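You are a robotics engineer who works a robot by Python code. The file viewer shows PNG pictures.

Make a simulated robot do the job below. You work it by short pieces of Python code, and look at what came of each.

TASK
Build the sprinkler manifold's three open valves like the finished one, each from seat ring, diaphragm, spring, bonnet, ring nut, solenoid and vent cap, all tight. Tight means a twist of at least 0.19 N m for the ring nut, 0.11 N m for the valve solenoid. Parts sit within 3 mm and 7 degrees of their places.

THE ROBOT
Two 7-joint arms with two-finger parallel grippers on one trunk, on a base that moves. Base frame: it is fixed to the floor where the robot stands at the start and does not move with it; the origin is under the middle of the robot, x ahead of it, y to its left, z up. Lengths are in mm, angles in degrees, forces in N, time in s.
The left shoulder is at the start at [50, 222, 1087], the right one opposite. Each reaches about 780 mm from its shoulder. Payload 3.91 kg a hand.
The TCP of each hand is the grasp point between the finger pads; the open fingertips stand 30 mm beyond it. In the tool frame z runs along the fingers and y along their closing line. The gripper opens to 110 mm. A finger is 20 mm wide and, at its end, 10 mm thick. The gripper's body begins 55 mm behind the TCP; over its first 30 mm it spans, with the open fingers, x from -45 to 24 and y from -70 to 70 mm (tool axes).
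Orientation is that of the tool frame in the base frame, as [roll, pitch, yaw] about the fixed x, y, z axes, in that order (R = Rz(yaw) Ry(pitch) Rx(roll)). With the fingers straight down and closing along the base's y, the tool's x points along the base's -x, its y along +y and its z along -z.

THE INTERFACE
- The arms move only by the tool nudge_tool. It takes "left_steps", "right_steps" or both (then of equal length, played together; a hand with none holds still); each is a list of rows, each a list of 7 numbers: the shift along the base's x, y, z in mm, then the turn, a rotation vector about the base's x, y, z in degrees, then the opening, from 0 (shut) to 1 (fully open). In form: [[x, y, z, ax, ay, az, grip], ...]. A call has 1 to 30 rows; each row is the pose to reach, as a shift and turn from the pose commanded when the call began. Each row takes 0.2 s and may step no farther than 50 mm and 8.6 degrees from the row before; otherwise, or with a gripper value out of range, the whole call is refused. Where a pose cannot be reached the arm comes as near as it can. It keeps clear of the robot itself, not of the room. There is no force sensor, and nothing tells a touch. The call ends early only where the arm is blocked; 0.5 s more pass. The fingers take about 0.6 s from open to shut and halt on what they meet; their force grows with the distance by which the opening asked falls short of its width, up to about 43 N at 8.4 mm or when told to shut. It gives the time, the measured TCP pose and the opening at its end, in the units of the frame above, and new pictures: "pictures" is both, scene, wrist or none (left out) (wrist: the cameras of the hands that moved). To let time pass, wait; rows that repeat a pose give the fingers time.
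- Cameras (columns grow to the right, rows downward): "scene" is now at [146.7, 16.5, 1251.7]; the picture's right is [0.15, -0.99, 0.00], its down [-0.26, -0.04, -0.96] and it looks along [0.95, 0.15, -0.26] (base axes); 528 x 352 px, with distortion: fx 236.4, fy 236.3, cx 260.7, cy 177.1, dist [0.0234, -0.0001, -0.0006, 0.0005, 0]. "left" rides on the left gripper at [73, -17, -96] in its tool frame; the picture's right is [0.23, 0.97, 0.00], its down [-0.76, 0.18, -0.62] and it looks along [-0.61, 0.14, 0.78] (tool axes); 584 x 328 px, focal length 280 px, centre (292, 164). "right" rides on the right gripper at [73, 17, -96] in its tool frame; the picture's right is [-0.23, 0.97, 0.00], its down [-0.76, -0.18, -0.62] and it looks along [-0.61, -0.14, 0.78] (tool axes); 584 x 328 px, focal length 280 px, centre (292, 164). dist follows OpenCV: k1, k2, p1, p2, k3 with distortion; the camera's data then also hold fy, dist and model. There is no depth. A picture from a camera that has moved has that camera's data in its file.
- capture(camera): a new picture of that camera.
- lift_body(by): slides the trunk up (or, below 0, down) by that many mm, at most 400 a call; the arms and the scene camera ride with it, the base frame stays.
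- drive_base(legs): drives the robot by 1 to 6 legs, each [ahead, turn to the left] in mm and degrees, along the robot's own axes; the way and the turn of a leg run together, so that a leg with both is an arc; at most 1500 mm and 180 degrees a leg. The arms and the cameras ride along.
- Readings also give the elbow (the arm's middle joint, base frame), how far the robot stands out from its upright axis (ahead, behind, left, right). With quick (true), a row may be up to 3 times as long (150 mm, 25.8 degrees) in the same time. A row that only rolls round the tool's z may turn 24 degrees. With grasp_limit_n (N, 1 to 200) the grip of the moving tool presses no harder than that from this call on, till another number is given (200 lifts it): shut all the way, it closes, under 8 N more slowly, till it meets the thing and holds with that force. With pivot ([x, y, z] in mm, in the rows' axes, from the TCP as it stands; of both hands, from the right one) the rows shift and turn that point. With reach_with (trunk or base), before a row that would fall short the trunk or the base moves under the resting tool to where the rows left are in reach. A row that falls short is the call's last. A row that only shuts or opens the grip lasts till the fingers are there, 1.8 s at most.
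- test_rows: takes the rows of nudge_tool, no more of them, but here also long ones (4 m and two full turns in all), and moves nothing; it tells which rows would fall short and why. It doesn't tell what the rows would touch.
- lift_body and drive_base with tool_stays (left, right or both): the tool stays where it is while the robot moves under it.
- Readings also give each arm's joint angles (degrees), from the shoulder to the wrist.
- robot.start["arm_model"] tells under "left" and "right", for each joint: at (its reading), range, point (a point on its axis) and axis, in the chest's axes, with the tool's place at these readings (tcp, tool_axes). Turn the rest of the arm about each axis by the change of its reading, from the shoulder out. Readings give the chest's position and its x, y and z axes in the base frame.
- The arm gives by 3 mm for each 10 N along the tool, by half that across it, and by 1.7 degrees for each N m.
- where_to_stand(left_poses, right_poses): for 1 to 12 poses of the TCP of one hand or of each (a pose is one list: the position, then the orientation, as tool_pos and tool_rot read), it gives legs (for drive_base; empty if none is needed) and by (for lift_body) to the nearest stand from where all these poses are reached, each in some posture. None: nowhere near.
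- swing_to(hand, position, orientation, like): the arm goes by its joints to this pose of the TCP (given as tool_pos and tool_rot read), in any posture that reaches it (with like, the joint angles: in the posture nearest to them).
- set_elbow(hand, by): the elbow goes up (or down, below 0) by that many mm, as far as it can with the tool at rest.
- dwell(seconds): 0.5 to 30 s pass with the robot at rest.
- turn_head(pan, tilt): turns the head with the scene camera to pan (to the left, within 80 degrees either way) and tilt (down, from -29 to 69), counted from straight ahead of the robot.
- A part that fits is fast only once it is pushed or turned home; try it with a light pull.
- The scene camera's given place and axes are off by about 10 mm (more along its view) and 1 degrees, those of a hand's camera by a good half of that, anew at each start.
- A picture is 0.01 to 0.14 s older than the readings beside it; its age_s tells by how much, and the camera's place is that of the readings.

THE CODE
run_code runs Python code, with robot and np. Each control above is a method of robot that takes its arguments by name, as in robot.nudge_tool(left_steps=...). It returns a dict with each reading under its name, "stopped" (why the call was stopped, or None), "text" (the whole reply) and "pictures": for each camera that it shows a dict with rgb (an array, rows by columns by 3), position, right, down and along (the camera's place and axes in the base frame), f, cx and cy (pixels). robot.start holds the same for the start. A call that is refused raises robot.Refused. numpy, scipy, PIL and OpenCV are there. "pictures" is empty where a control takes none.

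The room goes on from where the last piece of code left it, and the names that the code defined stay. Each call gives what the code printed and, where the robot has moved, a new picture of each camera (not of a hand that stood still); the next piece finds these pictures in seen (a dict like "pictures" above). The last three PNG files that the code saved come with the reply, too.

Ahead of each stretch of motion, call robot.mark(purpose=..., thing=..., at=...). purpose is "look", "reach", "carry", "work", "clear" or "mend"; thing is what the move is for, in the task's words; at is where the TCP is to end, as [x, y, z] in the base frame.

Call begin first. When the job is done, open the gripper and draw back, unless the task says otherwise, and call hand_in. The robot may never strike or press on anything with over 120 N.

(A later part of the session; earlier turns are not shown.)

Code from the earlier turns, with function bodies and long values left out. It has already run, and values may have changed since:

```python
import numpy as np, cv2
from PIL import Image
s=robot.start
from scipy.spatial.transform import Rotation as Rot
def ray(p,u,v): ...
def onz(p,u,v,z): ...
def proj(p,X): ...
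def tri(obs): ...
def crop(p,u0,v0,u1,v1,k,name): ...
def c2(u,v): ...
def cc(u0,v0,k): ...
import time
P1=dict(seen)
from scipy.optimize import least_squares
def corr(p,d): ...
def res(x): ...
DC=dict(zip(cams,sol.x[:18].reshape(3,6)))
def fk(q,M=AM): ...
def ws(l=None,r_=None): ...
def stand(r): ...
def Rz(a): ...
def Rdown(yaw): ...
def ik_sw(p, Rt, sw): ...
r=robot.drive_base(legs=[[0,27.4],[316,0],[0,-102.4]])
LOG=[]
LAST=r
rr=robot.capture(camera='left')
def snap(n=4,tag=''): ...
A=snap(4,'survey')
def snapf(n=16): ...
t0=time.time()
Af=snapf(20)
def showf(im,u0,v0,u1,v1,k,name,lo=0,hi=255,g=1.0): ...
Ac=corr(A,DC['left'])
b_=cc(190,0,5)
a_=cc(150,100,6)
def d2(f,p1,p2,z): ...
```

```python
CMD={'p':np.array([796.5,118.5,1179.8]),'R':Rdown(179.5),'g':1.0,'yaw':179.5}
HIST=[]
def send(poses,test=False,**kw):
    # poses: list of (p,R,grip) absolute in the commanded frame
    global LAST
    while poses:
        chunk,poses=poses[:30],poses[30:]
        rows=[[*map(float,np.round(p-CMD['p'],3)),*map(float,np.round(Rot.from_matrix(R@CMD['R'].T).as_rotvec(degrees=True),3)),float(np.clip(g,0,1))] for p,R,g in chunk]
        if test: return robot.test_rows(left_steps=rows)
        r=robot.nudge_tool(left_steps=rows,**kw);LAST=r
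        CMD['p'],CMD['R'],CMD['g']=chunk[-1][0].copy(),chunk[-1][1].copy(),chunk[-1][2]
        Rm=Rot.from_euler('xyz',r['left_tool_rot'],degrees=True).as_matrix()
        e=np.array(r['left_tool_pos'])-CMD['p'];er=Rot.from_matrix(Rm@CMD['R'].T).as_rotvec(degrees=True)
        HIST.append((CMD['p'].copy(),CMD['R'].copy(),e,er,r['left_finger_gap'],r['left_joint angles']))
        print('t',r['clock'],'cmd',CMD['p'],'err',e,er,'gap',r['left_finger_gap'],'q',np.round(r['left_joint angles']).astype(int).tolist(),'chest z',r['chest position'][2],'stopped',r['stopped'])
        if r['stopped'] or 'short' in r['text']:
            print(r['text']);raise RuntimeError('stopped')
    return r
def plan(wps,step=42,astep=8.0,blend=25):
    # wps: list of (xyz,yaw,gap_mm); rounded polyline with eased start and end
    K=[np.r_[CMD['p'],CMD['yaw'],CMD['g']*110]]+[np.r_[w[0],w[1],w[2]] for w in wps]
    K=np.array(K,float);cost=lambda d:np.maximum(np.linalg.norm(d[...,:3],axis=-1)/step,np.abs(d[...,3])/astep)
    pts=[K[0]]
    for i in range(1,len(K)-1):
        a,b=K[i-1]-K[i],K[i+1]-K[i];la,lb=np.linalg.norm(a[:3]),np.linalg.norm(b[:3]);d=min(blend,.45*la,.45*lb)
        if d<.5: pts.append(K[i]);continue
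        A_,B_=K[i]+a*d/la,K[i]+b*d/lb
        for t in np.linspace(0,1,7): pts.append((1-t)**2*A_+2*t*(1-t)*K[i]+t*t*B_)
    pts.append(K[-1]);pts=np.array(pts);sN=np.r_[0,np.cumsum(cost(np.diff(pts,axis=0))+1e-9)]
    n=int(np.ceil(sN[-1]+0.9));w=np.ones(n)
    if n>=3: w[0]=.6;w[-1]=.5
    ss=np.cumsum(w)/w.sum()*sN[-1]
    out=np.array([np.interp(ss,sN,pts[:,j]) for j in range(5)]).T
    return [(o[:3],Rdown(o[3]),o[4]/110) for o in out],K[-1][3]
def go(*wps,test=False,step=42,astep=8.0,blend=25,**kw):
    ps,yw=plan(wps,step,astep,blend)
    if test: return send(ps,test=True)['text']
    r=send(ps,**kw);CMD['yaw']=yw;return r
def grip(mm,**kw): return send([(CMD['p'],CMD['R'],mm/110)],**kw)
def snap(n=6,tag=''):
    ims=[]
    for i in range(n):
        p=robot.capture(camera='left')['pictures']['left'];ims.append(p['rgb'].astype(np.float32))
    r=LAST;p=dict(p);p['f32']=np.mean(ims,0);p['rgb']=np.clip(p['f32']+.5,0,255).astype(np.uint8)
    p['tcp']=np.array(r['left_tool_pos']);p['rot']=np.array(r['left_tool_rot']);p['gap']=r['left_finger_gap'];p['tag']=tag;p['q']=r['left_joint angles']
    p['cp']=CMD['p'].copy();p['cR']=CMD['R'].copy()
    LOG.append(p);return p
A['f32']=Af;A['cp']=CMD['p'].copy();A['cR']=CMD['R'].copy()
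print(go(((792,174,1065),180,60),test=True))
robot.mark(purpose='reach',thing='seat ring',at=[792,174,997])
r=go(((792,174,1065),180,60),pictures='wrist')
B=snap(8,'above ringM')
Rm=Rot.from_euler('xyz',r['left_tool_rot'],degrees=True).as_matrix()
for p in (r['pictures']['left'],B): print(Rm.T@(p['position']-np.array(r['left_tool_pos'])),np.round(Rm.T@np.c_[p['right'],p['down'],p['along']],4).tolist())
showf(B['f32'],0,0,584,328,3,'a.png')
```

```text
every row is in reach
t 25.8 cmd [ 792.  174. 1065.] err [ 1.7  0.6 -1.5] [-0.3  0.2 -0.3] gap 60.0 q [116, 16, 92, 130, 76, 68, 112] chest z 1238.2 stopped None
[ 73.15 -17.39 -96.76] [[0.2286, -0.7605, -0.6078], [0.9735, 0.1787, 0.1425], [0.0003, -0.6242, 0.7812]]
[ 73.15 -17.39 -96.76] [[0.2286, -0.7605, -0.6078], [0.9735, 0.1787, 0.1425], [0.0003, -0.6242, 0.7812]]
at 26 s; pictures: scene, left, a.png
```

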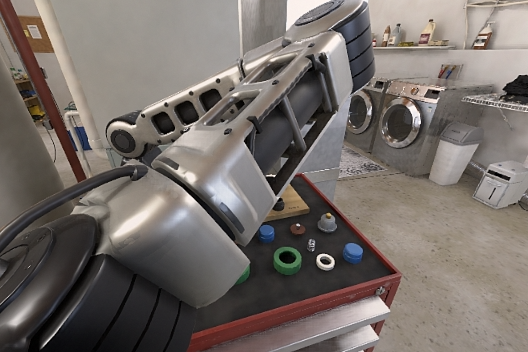

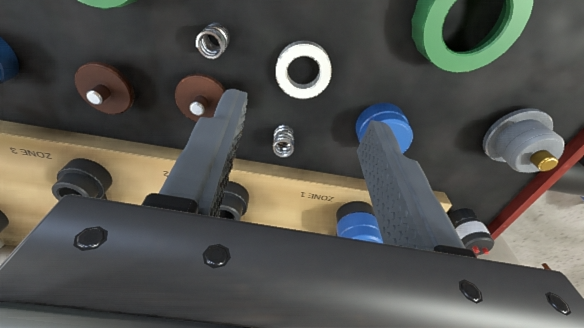

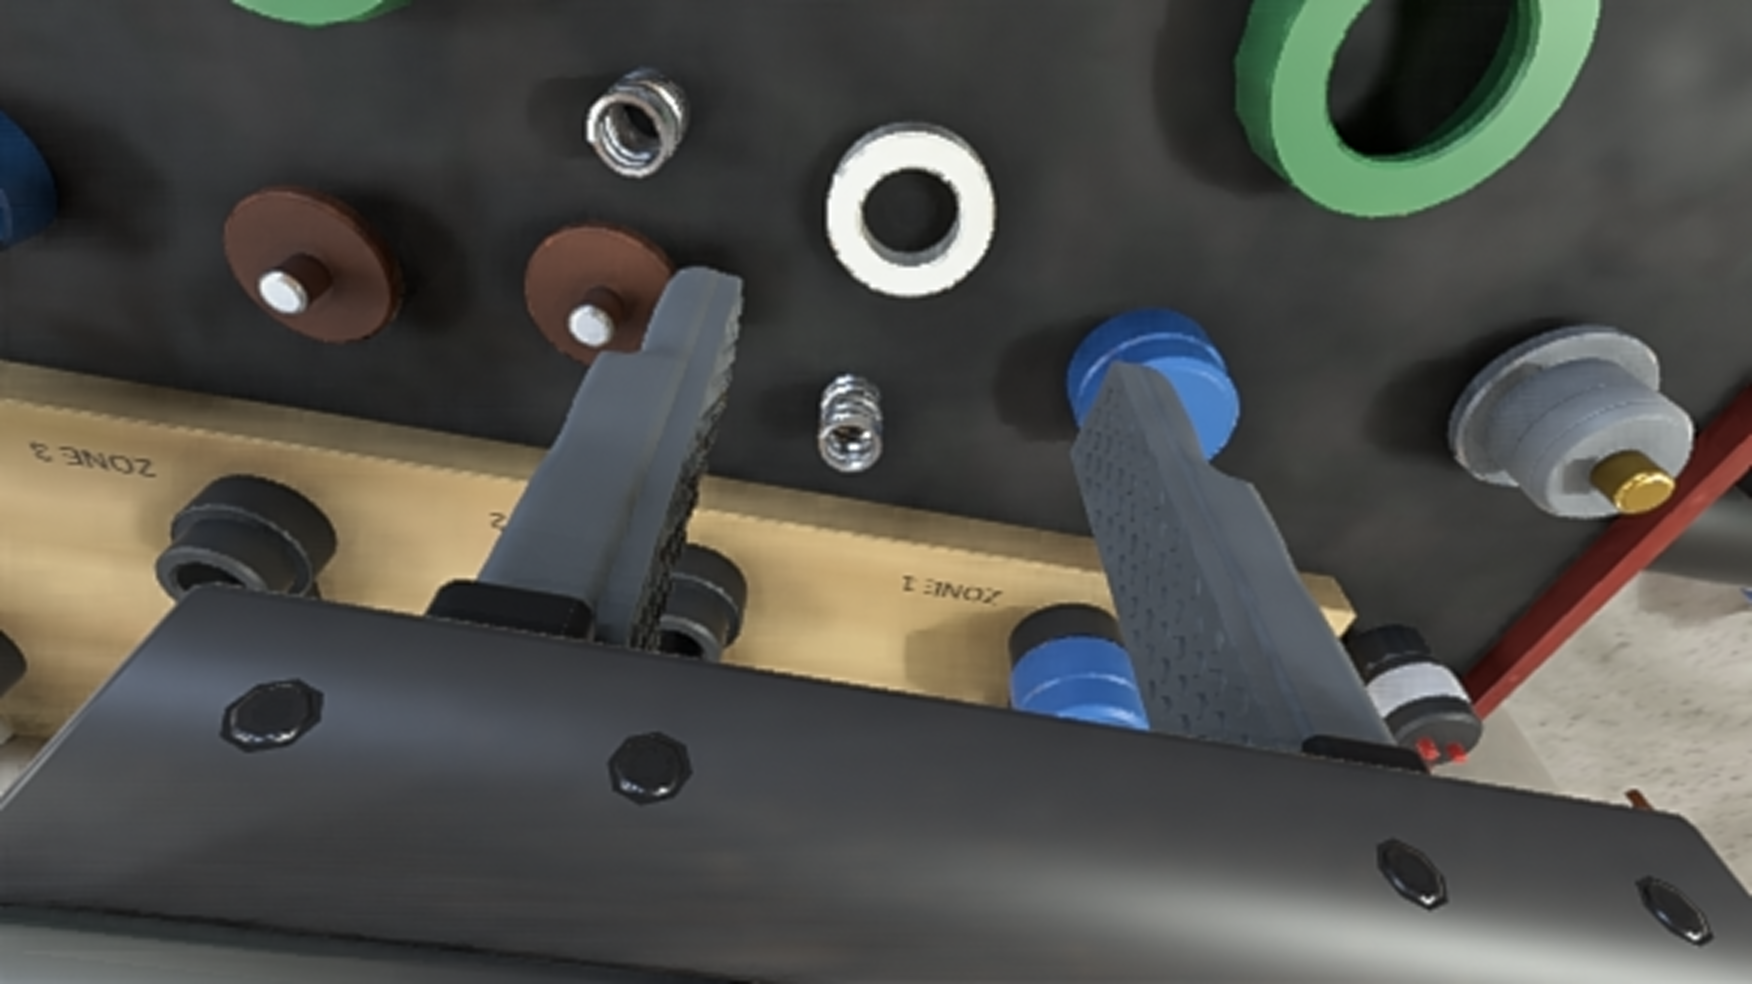

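```python
from scipy.ndimage import map_coordinates,gaussian_filter
def circ(c,r,ang=None,n=90):
    a=np.radians(np.linspace(0,360,n,endpoint=False) if ang is None else ang)
    return np.c_[c[0]+r*np.cos(a),c[1]+r*np.sin(a),np.full(len(a),c[2])]
def chan(im,ch):
    if ch=='g': return im.mean(2)
    if ch=='log': return np.log(im.mean(2)+8)*60
    if ch=='red': return (im[...,0]-im[...,2])*2
    if ch=='blue': return im[...,2]-im[...,0]
    if ch=='green': return (im[...,1]-.5*(im[...,0]+im[...,2]))*2
def edges(p,c,r,arcs=((0,360),),pol=-1,ch='g',w=2.5,n=72,minq=2):
    ang=np.concatenate([np.arange(a,b,360/n) for a,b in arcs])
    I=chan(p['f32'],ch);u=proj(p,circ(c,r,ang));t=proj(p,circ(c,r,ang+1))-proj(p,circ(c,r,ang-1));o=proj(p,circ(c,r+.5,ang))-u
    nn=np.c_[t[:,1],-t[:,0]];nn/=np.linalg.norm(nn,axis=1)[:,None];nn*=np.sign((nn*o).sum(1))[:,None]
    ss=np.arange(-w,w+.01,.1);out=[]
    def S(d):
        q=u[:,None]+(ss+d)[None,:,None]*nn[:,None];return map_coordinates(I,[q[...,1],q[...,0]],order=3,mode='nearest')
    G=(S(.6)-S(-.6));G=G*pol if pol else np.abs(G)
    k=G.argmax(1);q=G.max(1);e=u+ss[k][:,None]*nn
    ok=(k>0)&(k<len(ss)-1)&(q>minq)&(e[:,0]>1)&(e[:,0]<582)&(e[:,1]>1)&(e[:,1]<326)
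    return e[ok]
def backz(p,uv,z):
    d=np.array(p['along'])+np.outer((uv[:,0]-p['cx'])/p['f'],p['right'])+np.outer((uv[:,1]-p['cy'])/p['f'],p['down'])
    return p['position']+d*((z-p['position'][2])/d[:,2])[:,None]
def fitc(p,c,r,arcs=((0,360),),pol=-1,ch='g',ws=(4,2,1.5),fixr=False,minq=2):
    c=np.array(c,float)
    for w in ws:
        e=edges(p,c,r,arcs,pol,ch,w,minq=minq);X=backz(p,e,c[2])[:,:2]
        f=lambda x:np.linalg.norm(X-x[:2],axis=1)-(r if fixr else x[2])
        so=least_squares(f,[c[0],c[1],r],loss='cauchy',f_scale=.25);c[:2]=so.x[:2]
        if not fixr: r=so.x[2]
    keep=np.abs(so.fun)<.7
    return dict(c=c,r=r,e=e[keep],rms=float(np.sqrt(np.mean(so.fun[keep]**2))),n=int(keep.sum()),uv=proj(p,c)[0])
def over(p,box,k,name,curves=(),pts=(),lo=0,hi=255,g=1.):
    u0,v0,u1,v1=[int(x) for x in box];u0=max(u0,0);v0=max(v0,0)
    a=np.clip((p['f32'][v0:v1,u0:u1]-lo)/(hi-lo),0,1)**g
    a=np.ascontiguousarray(np.clip(cv2.resize(a.astype(np.float32),None,fx=k,fy=k,interpolation=cv2.INTER_CUBIC)*255,0,255).astype(np.uint8))
    T=lambda uv:((uv-[u0,v0]+.5)*k-.5)
    cols=[(255,0,0),(0,255,0),(255,255,0),(0,255,255),(255,0,255),(255,128,0)]
    for i,C in enumerate(curves):
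        for q in T(proj(p,C)): cv2.circle(a,(int(round(q[0])),int(round(q[1]))),1,cols[i%6],-1)
    for e in pts:
        for q in T(np.atleast_2d(e)): cv2.circle(a,(int(round(q[0])),int(round(q[1]))),2,(255,0,255),-1)
    if name: Image.fromarray(a).save(name)
    return a
Ac=corr(A,DC['left']);Bc=corr(B,DC['left'])
B3=cc(0,0,3)
guess={'ringM_o':(971,19.3,-1,'g',b_(825,195),B3(911,213)),'ringM_i':(971,11.5,1,'g',b_(827,197),B3(911,216)),
'pinL':(987,4.6,-1,'g',b_(469,322),B3(591,326)),'pinM':(987,4.6,-1,'g',b_(135,284),B3(282,292)),
'studL':(1005,5.3,-1,'red',b_(1641,498),B3(1645,491)),'sprM':(988,8,-1,'g',b_(547,101),B3(634,132)),'sprL':(988,8,-1,'g',b_(737,472),B3(851,444))}
for n,(z,r0,pol,ch,ua,ub) in guess.items():
    fa=fitc(Ac,onz(Ac,*ua,z),r0,pol=pol,ch=ch,ws=(2,1.5));fb=fitc(Bc,onz(Bc,*ub,z),r0,pol=pol,ch=ch,ws=(2,1.5))
    print(n,fa['c'],round(fa['r'],2),round(fa['rms'],2),fb['c'],round(fb['r'],2),round(fb['rms'],2),tri([(Ac,*fa['uv']),(Bc,*fb['uv'])]))
def TW(p,X):
    Rm=Rot.from_euler('xyz',p['rot'],degrees=True).as_matrix();return p['tcp']+np.atleast_2d(X)@Rm.T
def fing(p):
    out=[]
    for sg in (-1,1):
        y0,y1=sg*p['gap']/2,sg*(p['gap']/2+10);L=[]
        for a,b in (((10,y0,30),(-10,y0,30)),((10,y0,30),(10,y1,30)),((10,y0,30),(10,y0,-30)),((-10,y0,30),(-10,y0,-30)),((10,y1,30),(10,y1,0))):
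            L.append(np.linspace(a,b,25))
        out.append(TW(p,np.vstack(L)))
    return out
over(Bc,(180,70,450,230),6,'a.png',fing(B))
over(B,(180,70,450,230),6,'b.png',fing(B))
```

```text
ringM_o [793.12 173.53 971.  ] 18.88 0.23 [792.71 175.34 971.  ] 18.9 0.17 (array([795.26, 175.86, 963.12]), [0.5, 0.5])
ringM_i [793.   173.71 971.  ] 11.18 0.25 [792.78 175.39 971.  ] 11.32 0.19 (array([794.89, 175.77, 964.28]), [0.5, 0.5])
pinL [827.8  107.22 987.  ] 4.83 0.16 [827.45 109.18 987.  ] 4.81 0.23 (array([829.91, 107.67, 982.27]), [0.5, 0.5])
pinM [835.25  40.35 987.  ] 4.71 0.15 [835.05  42.13 987.  ] 4.9 0.2 (array([836.85,  39.85, 983.74]), [0.3, 0.3])
studL [ 804.02  348.51 1005.  ] 5.71 0.26 [ 803.33  351.3  1005.  ] 6.15 0.3 (array([ 802.32,  346.21, 1008.27]), [1.0, 1.0])
sprM [784.04 113.37 988.  ] 7.76 0.16 [782.25 116.74 988.  ] 8.42 0.29 (array([786.5 , 114.01, 975.83]), [0.1, 0.1])
sprL [846.85 170.5  988.  ] 7.99 0.25 [845.87 173.1  988.  ] 7.78 0.14 (array([850.43, 173.11, 980.83]), [0.9, 0.9])
at 26 s; pictures: a.png, b.png
```

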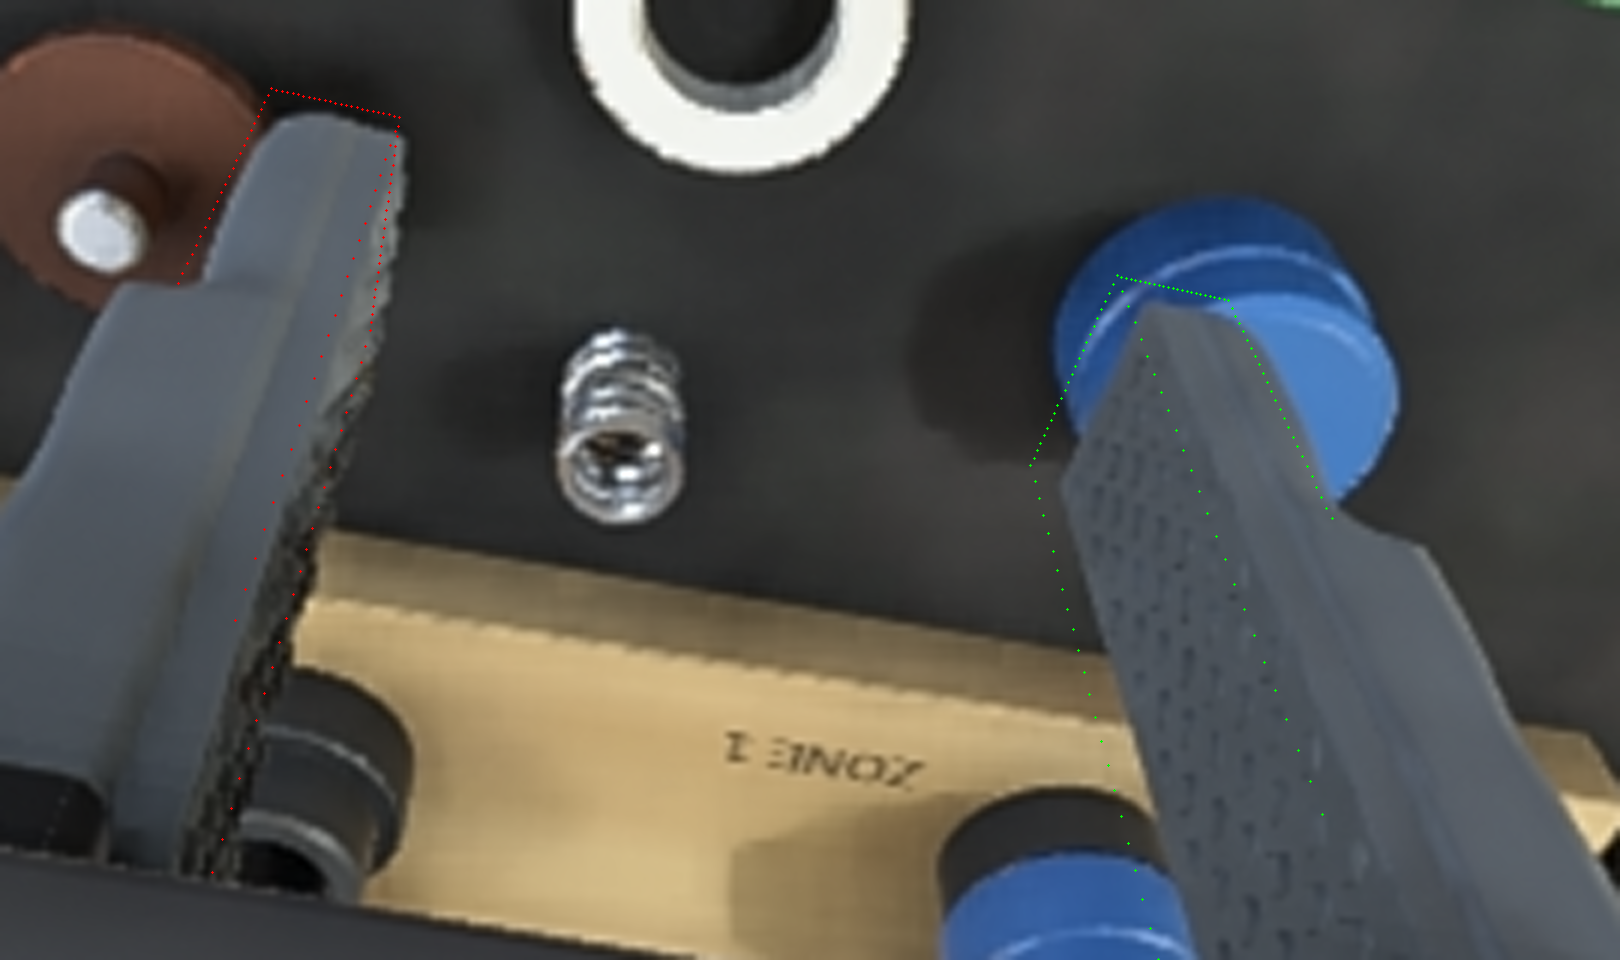

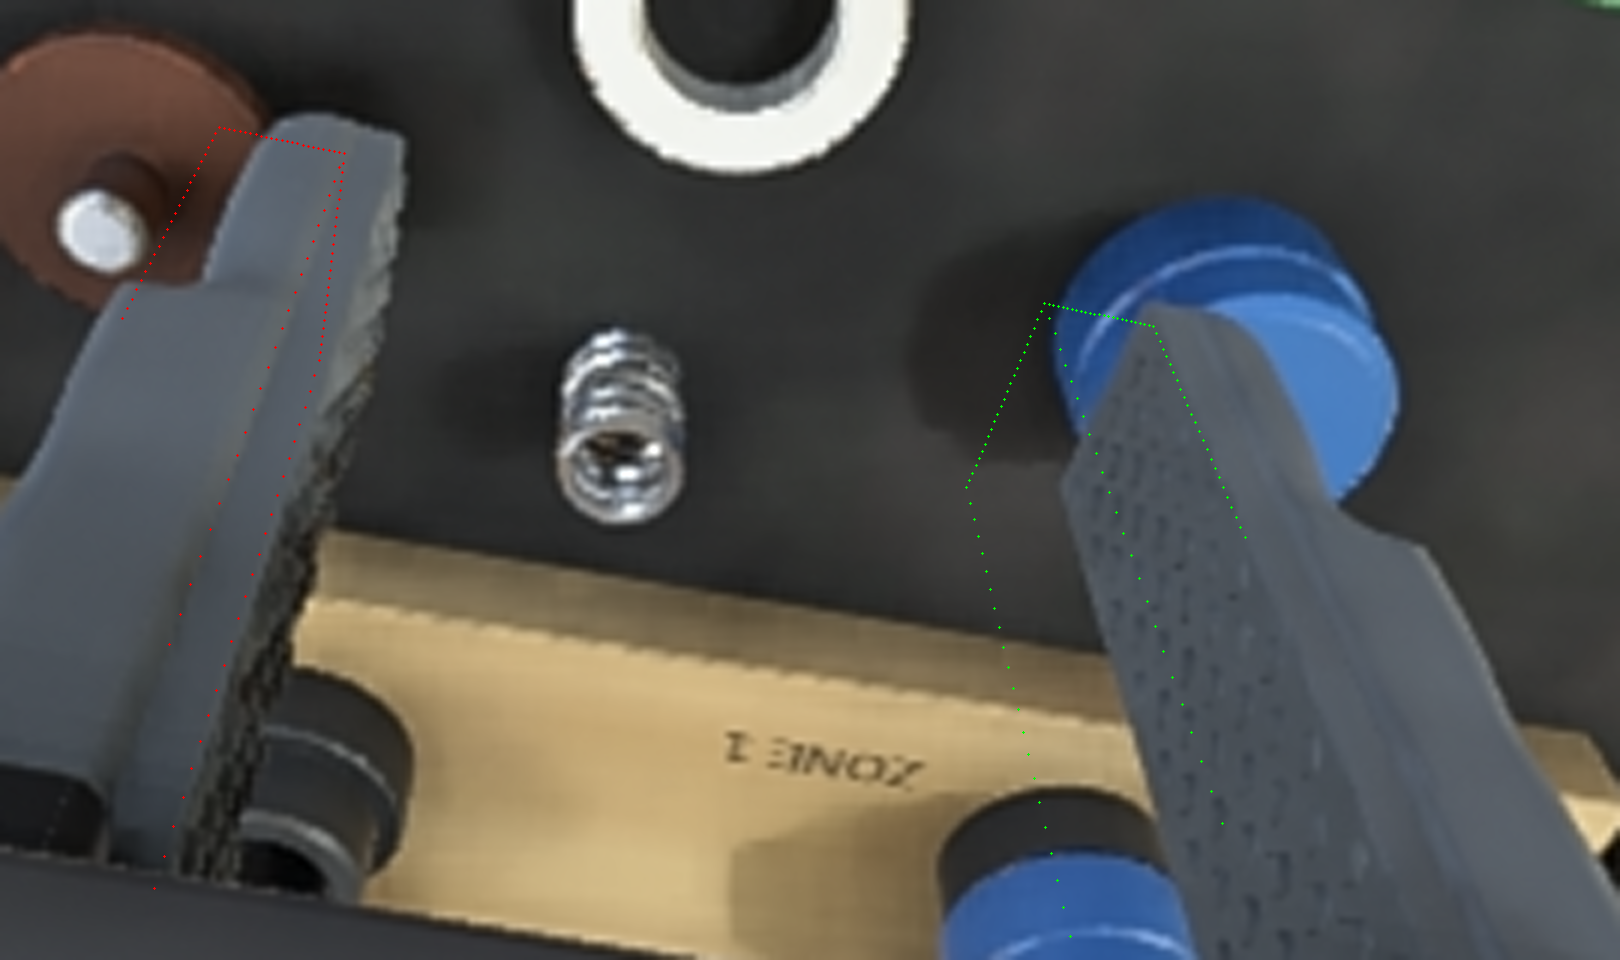

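```python
a1=over(A,(130,65,210,165),10,None,lo=10,hi=170);a2=over(A,(390,120,470,220),10,None,lo=10,hi=170)
Image.fromarray(np.hstack([a1,a2])).save('a.png')
a1=over(B,(185,80,265,180),10,None,lo=10,hi=170);a2=over(B,(345,110,425,210),10,None,lo=10,hi=170)
Image.fromarray(np.hstack([a1,a2])).save('b.png')
```

```text
at 26 s; pictures: a.png, b.png
```

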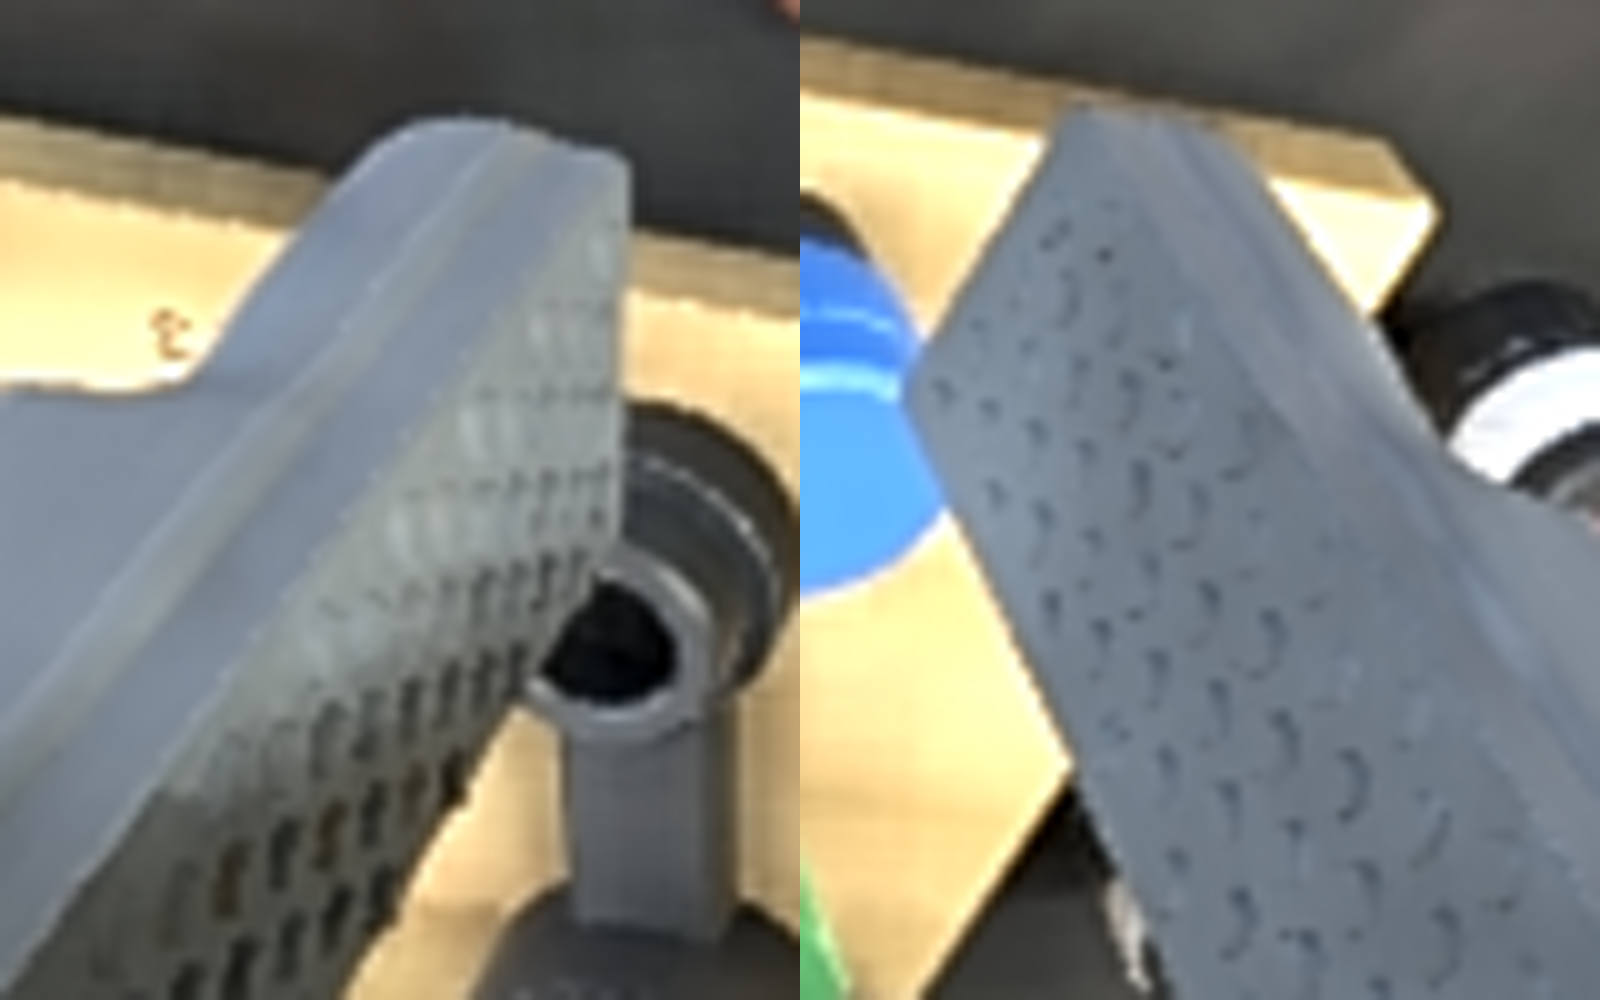

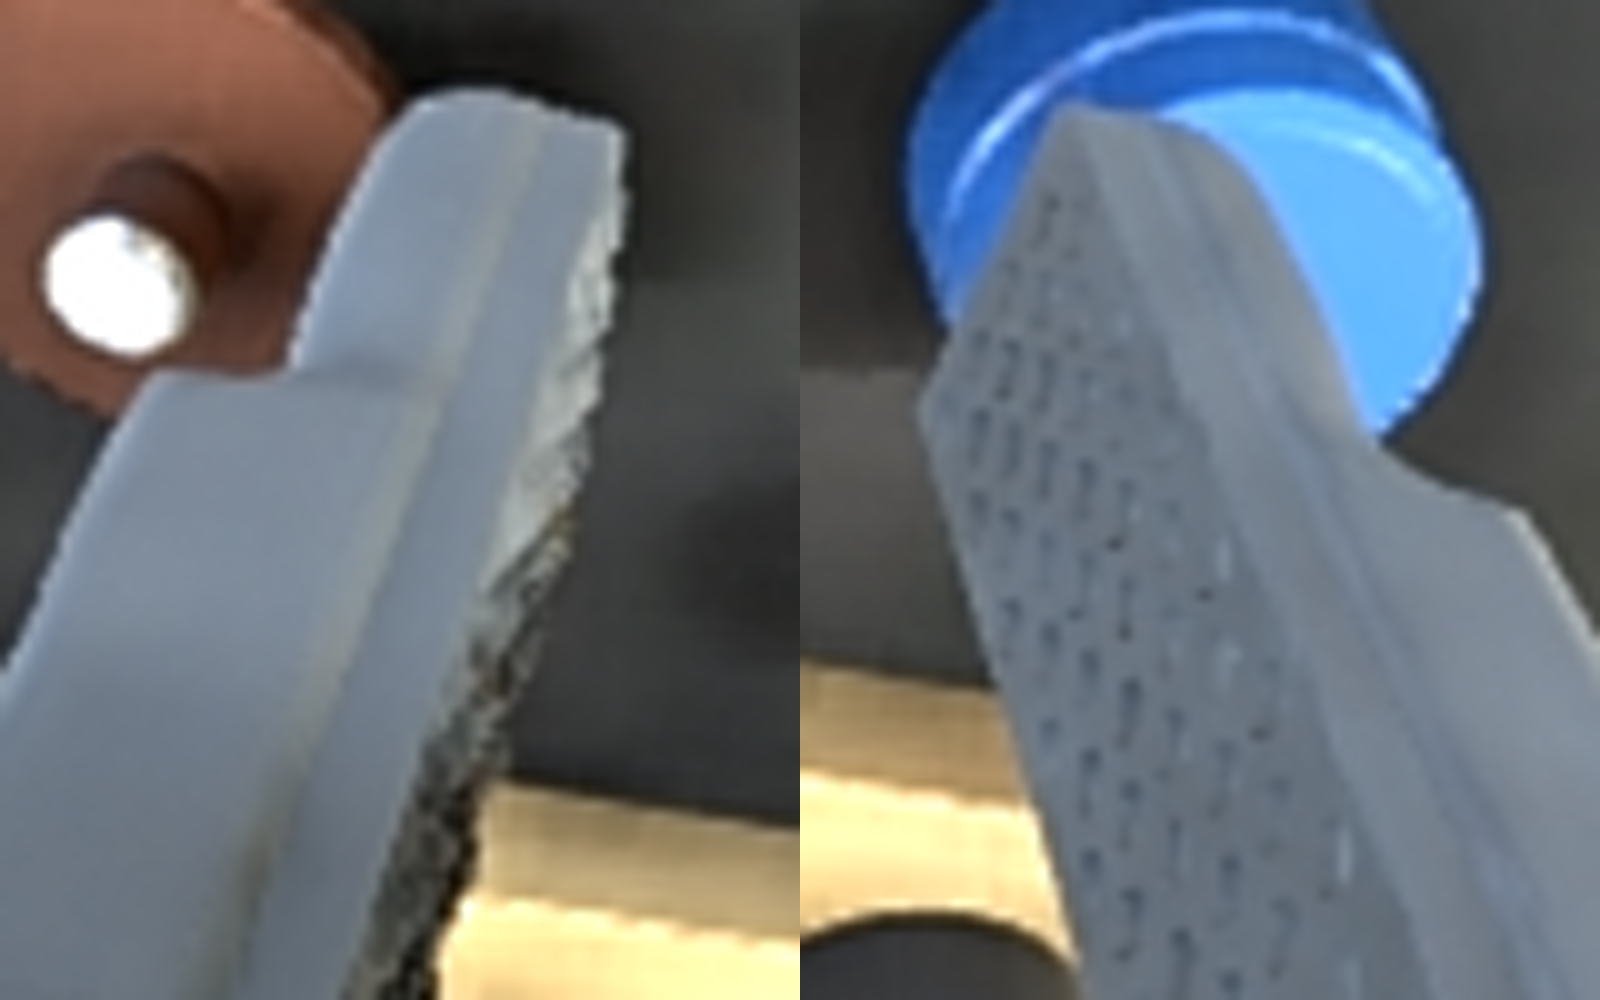

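```python
# given mount, averaged
MR=np.array([[0.2286,-0.7605,-0.6078],[0.9735,0.1787,0.1425],[0.0003,-0.6242,0.7812]])
MR=Rot.from_matrix(MR).as_matrix();MP=np.array([73.15,-17.39,-96.76])
for rr_,pp in ((s,s['pictures']['left']),(r,r['pictures']['left'])):
    Rm=Rot.from_euler('xyz',rr_['left_tool_rot'],degrees=True).as_matrix();print(Rm.T@(pp['position']-np.array(rr_['left_tool_pos'])),Rot.from_matrix(MR.T@Rm.T@np.c_[pp['right'],pp['down'],pp['along']]).as_rotvec(degrees=True))
Rm=Rot.from_euler('xyz',[-179.9,-.1,-179.9],degrees=True).as_matrix();print(Rm.T@(P1['left']['position']-np.array([336.2,223.3,1427.0])))
```

```text
[ 72.9  -18.14 -95.44] [-0.13 -0.01  0.1 ]
[ 73.15 -17.39 -96.76] [ 0. -0. -0.]
[ 73.9  -17.44 -96.34]
at 26 s; pictures: none, as the robot has not moved
```

```python
MP=np.array([73.3,-17.5,-96.2])
def prior_pose(p,only_cam=False):
    Rc=np.c_[p['right'],p['down'],p['along']];Rc=Rot.from_matrix(Rc).as_matrix();R1=Rc@MR.T;p1=p['position']-R1@MP
    if only_cam: return p1,R1
    R2=Rot.from_euler('xyz',p['rot'],degrees=True).as_matrix()
    return (p1+p['tcp'])/2,Rot.from_matrix([R1,R2]).mean().as_matrix()
VIEWS={};COBS=[];POBS=[];FOBS=[];PAR={};PRI={}
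def addview(name,p,only_cam=False):
    p['name']=name;p['T0']=prior_pose(p,only_cam);VIEWS[name]=p
    for i in range(6): setp(f'{name}.{i}',0,.4 if i<3 else .07)
    return p
def setp(n,v,sig=None):
    PAR[n]=float(v)
    if sig: PRI[n]=(float(v),sig)
for i,(v,sg) in enumerate(zip(DC['left'],[3,3,4,.5,.5,.5])): PAR[f'm{i}']=v;PRI[f'm{i}']=(0,sg)
setp('hw',10,.5);setp('hw2',10,.7);setp('pady',0,.5);setp('tipz',30,.3)
def toolpose(p,G=None):
    G=G or PAR;d=[G[f"{p['name']}.{i}"] for i in range(6)]
    return p['T0'][0]+d[:3],Rot.from_rotvec(np.radians(d[3:])).as_matrix()@p['T0'][1]
def cam_at(tp,tR,G=None):
    G=G or PAR;Rm=tR@MR
    return corr(dict(position=tp+tR@MP,right=Rm[:,0],down=Rm[:,1],along=Rm[:,2],f=280.,cx=292.+G.get('dc',0),cy=164.+G.get('dc',0)),np.array([G[f'm{i}'] for i in range(6)]))
def cam(p):
    q=cam_at(*toolpose(p));q['f32']=p['f32'];q['rgb']=p['rgb'];return q
def tcam(p=None):
    # camera in a frame fixed to the tool: x ahead of the camera, z up, origin at the TCP
    q=cam_at(np.zeros(3),Rdown(180))
    if p is not None: q['f32']=p['f32'];q['rgb']=p['rgb']
    return q
setp('dc',-.25,.3)
def obj(o,xy):
    if o+'.x' not in PAR: setp(o+'.x',xy[0],30);setp(o+'.y',xy[1],30)
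def feat(t,z,r,zs=10):
    if t+'.z' not in PAR: setp(t+'.z',z,zs);setp(t+'.r',r,3);setp(t+'.b',0,.25)
def cget(o,t): return np.array([PAR[o+'.x'],PAR[o+'.y'],PAR[t+'.z']]),PAR[t+'.r']
def addc(p,o,t,uv=None,arcs=((0,360),),pol=-1,ch='g',ws=(3,1.5,1.2),sig=.15,minq=2,add=True,fixr=False):
    q=cam(p)
    if uv is not None:
        c=onz(q,*uv,PAR[t+'.z']);obj(o,c);r_=PAR[t+'.r']
    else: c,r_=cget(o,t)
    f=fitc(q,c,r_,arcs,pol,ch,ws,minq=minq,fixr=fixr)
    print(p['name'],o,t,f['c'],'r %.2f rms %.2f n %d'%(f['r'],f['rms'],f['n']),'d',f['c'][:2]-cget(o,t)[0][:2])
    if add:
        COBS[:]=[c_ for c_ in COBS if c_[:3]!=(p['name'],o,t)];COBS.append((p['name'],o,t,f['e'],sig))
    return f
def blocks():
    B_=[];cams={}
    mk=[f'm{i}' for i in range(6)]+['dc']
    for vn,o,t,e,sig in COBS:
        def f(G,vn=vn,o=o,t=t,e=e,sig=sig):
            q=cam_at(*toolpose(VIEWS[vn],G),G);c=np.array([G[o+'.x'],G[o+'.y'],G[t+'.z']])
            X=backz(q,e,c[2]);sc=280/((c-q['position'])@q['along'])
            return ((np.linalg.norm(X[:,:2]-c[:2],axis=1)-G[t+'.r'])*sc-G[t+'.b'])/(sig*np.sqrt(max(len(e),6)/6))
        B_.append((f,mk+[f'{vn}.{i}' for i in range(6)]+[o+'.x',o+'.y',t+'.z',t+'.r',t+'.b'],(vn,o,t)))
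    for vn,o,uv,sig in POBS:
        def f(G,vn=vn,o=o,uv=uv,sig=sig):
            return (proj(cam_at(*toolpose(VIEWS[vn],G),G),[G[o+'.x'],G[o+'.y'],G[o+'.z']])[0]-uv)/sig
        B_.append((f,mk+[f'{vn}.{i}' for i in range(6)]+[o+'.x',o+'.y',o+'.z'],(vn,o)))
    for kind,sx,sy,gap,uv,sig in FOBS:
        def f(G,kind=kind,sx=sx,sy=sy,gap=gap,uv=uv,sig=sig):
            q=cam_at(np.zeros(3),np.eye(3),G);y=sy*(gap/2+G['pady']);a=proj(q,[[sx*G['hw'],y,G['tipz']],[sx*G['hw2'],y,-20]])
            if kind=='c': return (a[0]-uv)/sig
            d=a[1]-a[0];d/=np.linalg.norm(d);w=np.array(uv)-a[0];return np.array([(w[0]*d[1]-w[1]*d[0])/sig])
        B_.append((f,mk+['hw','hw2','pady','tipz'],(kind,sx,sy,gap)))
    return B_
def ba(it=4,show=()):
    global COV,IDX
    names=list(PAR);IDX={n:i for i,n in enumerate(names)};B_=blocks()
    for _ in range(it):
        H=np.zeros((len(names),)*2);g=np.zeros(len(names));bad=[]
        for n,(v,sg) in PRI.items(): H[IDX[n],IDX[n]]+=1/sg**2;g[IDX[n]]+=(PAR[n]-v)/sg**2
        for f,ks,tag in B_:
            r0=f(PAR);J=[]
            for k in ks:
                v=PAR[k];PAR[k]=v+1e-3;J.append((f(PAR)-r0)/1e-3);PAR[k]=v
            J=np.array(J).T;c2_=r0@r0;w=1/(1+c2_/40) if _ else 1;ii=[IDX[k] for k in ks]
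            H[np.ix_(ii,ii)]+=w*J.T@J;g[ii]+=w*J.T@r0
            if c2_>30: bad.append((tag,int(c2_)))
        d=np.linalg.solve(H,-g)
        for n in names: PAR[n]+=d[IDX[n]]
    COV=np.linalg.inv(H);sd=np.sqrt(np.diag(COV))
    print('mount',' '.join('%.2f(%.2f)'%(PAR[f'm{i}'],sd[IDX[f'm{i}']]) for i in range(6)),'cam in tool',cam_at(np.zeros(3),np.eye(3))['position'],'bad',bad)
    print('; '.join('%s %.2f(%.2f)'%(n,PAR[n],sd[IDX[n]]) for n in names if any(n.startswith(s_) for s_ in show) and not n.endswith('.b')))
addview('A',A,True);addview('B',B)
a1,a2,b1,b2=cc(130,65,10),cc(310,120,10),cc(185,80,10),cc(265,110,10)
FOBS[:]=[('c',1,-1,109.8,a1(631,158),.6),('c',-1,-1,109.8,a1(619,548),.8),('c',1,1,109.8,a2(1070,98),.6),('c',-1,1,109.8,a2(898,388),.6),
('c',1,-1,60,b1(630,124),.6),('c',1,1,60,b2(1062,98),.6),('c',-1,1,60,b2(916,405),.6),
('l',-1,-1,109.8,a1(350,980),.5),('l',-1,1,109.8,a2(950,510),.5),('l',-1,1,109.8,a2(1070,765),.5),('l',-1,1,60,b2(1000,700),.5),('l',-1,1,60,b2(1050,880),.5),
('l',-1,-1,60,b1(488,785),.8),('l',-1,-1,60,b1(440,970),.8),('l',1,-1,109.8,a1(170,780),.8),('l',1,-1,109.8,a1(400,440),.8),('l',1,-1,60,b1(350,980),.8),('l',1,-1,60,b1(480,600),.8)]
feat('Ro',971,18.9);feat('Ri',971,11.3);feat('pin',986,4.8);feat('disc',972,18.5);feat('Nto',984,28);feat('Vo',1031,23.3);feat('Vi',1031,19);feat('So',1008,13.3);feat('Si',1008,9.3);feat('captop',987,18)
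for p,i in ((A,4),(B,5)):
    addc(p,'ringM','Ro',guess['ringM_o'][i]);addc(p,'ringM','Ri',guess['ringM_i'][i],pol=1)
    addc(p,'diaL','pin',guess['pinL'][i],ws=(1.5,1.2));addc(p,'diaM','pin',guess['pinM'][i],ws=(1.5,1.2))
    addc(p,'diaM','disc',ch='red',arcs=((-80,100),))
addc(A,'diaL','disc',ch='red',arcs=((-90,90),));addc(B,'diaL','disc',ch='red',arcs=((-110,-20),),fixr=True)
ba(show=('ring','R','pin','dia','disc','hw','pady','tipz','A.','B.'))
```

```text
A ringM Ro [793.29 173.87 971.  ] r 18.88 rms 0.21 n 64 d [0.89 0.04]
A ringM Ri [793.16 174.02 971.  ] r 11.18 rms 0.25 n 69 d [0.76 0.2 ]
A diaL pin [828.33 107.56 986.  ] r 4.86 rms 0.16 n 72 d [ 0.03 -0.28]
A diaM pin [835.82  40.41 986.  ] r 4.74 rms 0.14 n 72 d [ 0.14 -0.1 ]
A diaM disc [836.54  39.96 972.  ] r 19.19 rms 0.17 n 36 d [ 0.86 -0.55]
B ringM Ro [792.66 175.46 971.  ] r 18.89 rms 0.16 n 71 d [0.26 1.64]
B ringM Ri [792.73 175.51 971.  ] r 11.32 rms 0.18 n 70 d [0.32 1.69]
B diaL pin [827.98 109.23 986.  ] r 4.89 rms 0.19 n 64 d [-0.32  1.39]
B diaM pin [835.6   41.73 986.  ] r 4.92 rms 0.20 n 69 d [-0.08  1.22]
B diaM disc [837.15  40.15 972.  ] r 19.17 rms 0.25 n 34 d [ 1.47 -0.36]
A diaL disc [829.13 107.78 972.  ] r 18.95 rms 0.10 n 36 d [ 0.83 -0.07]
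B diaL disc [829.92 108.14 972.  ] r 18.50 rms 0.06 n 18 d [1.61 0.3 ]
mount -5.68(0.37) 0.09(0.48) 6.37(0.72) -0.05(0.18) -0.31(0.15) -0.13(0.12) cam in tool [ 68.07 -22.11 -91.28] bad []
hw 9.73(0.13); hw2 9.87(0.28); pady 0.47(0.22); tipz 29.96(0.30); A.0 0.32(0.35); A.1 0.39(0.35); A.2 0.15(0.39); A.3 0.02(0.06); A.4 -0.05(0.07); A.5 0.03(0.06); B.0 -0.32(0.35); B.1 -0.39(0.35); B.2 -0.13(0.38); B.3 0.03(0.06); B.4 0.04(0.07); B.5 -0.04(0.06); Ro.z 967.14(1.84); Ro.r 18.97(0.25); Ri.z 967.33(1.84); Ri.r 11.40(0.19); pin.z 981.73(1.36); pin.r 4.90(0.12); disc.z 969.99(1.43); disc.r 18.72(0.19); ringM.x 792.31(0.79); ringM.y 174.18(0.53); diaL.x 827.65(0.80); diaL.y 107.56(0.42); diaM.x 834.95(0.87); diaM.y 40.15(0.61)
at 26 s; pictures: none, as the robot has not moved
```

```python
r=go(((791.3,173.8,1011),180,50),pictures='wrist')
C=addview('C',snap(8,'near ringM'))
print(C['T0'][0]-CMD['p'],prior_pose(C,True)[0]-CMD['p'],prior_pose(B,True)[0]-B['cp'],prior_pose(A,True)[0]-A['cp'])
showf(C['f32'],0,0,584,328,3,'a.png')
over(cam(C),(240,50,380,170),10,'b.png',[circ(*cget('ringM','Ro')),circ(*cget('ringM','Ri'))])
```

```text
t 27.0 cmd [ 791.3  173.8 1011. ] err [0.1 0.1 0.6] [ 0.1 -0.  -0.3] gap 50.0 q [112, 20, 102, 130, 86, 61, 108] chest z 1238.2 stopped None
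[-0.08 -0.44  0.1 ] [-0.26 -0.98 -0.39] [ 1.85  0.71 -0.95] [-0.42 -1.22 -0.92]
at 27 s; pictures: scene, left, a.png, b.png
```

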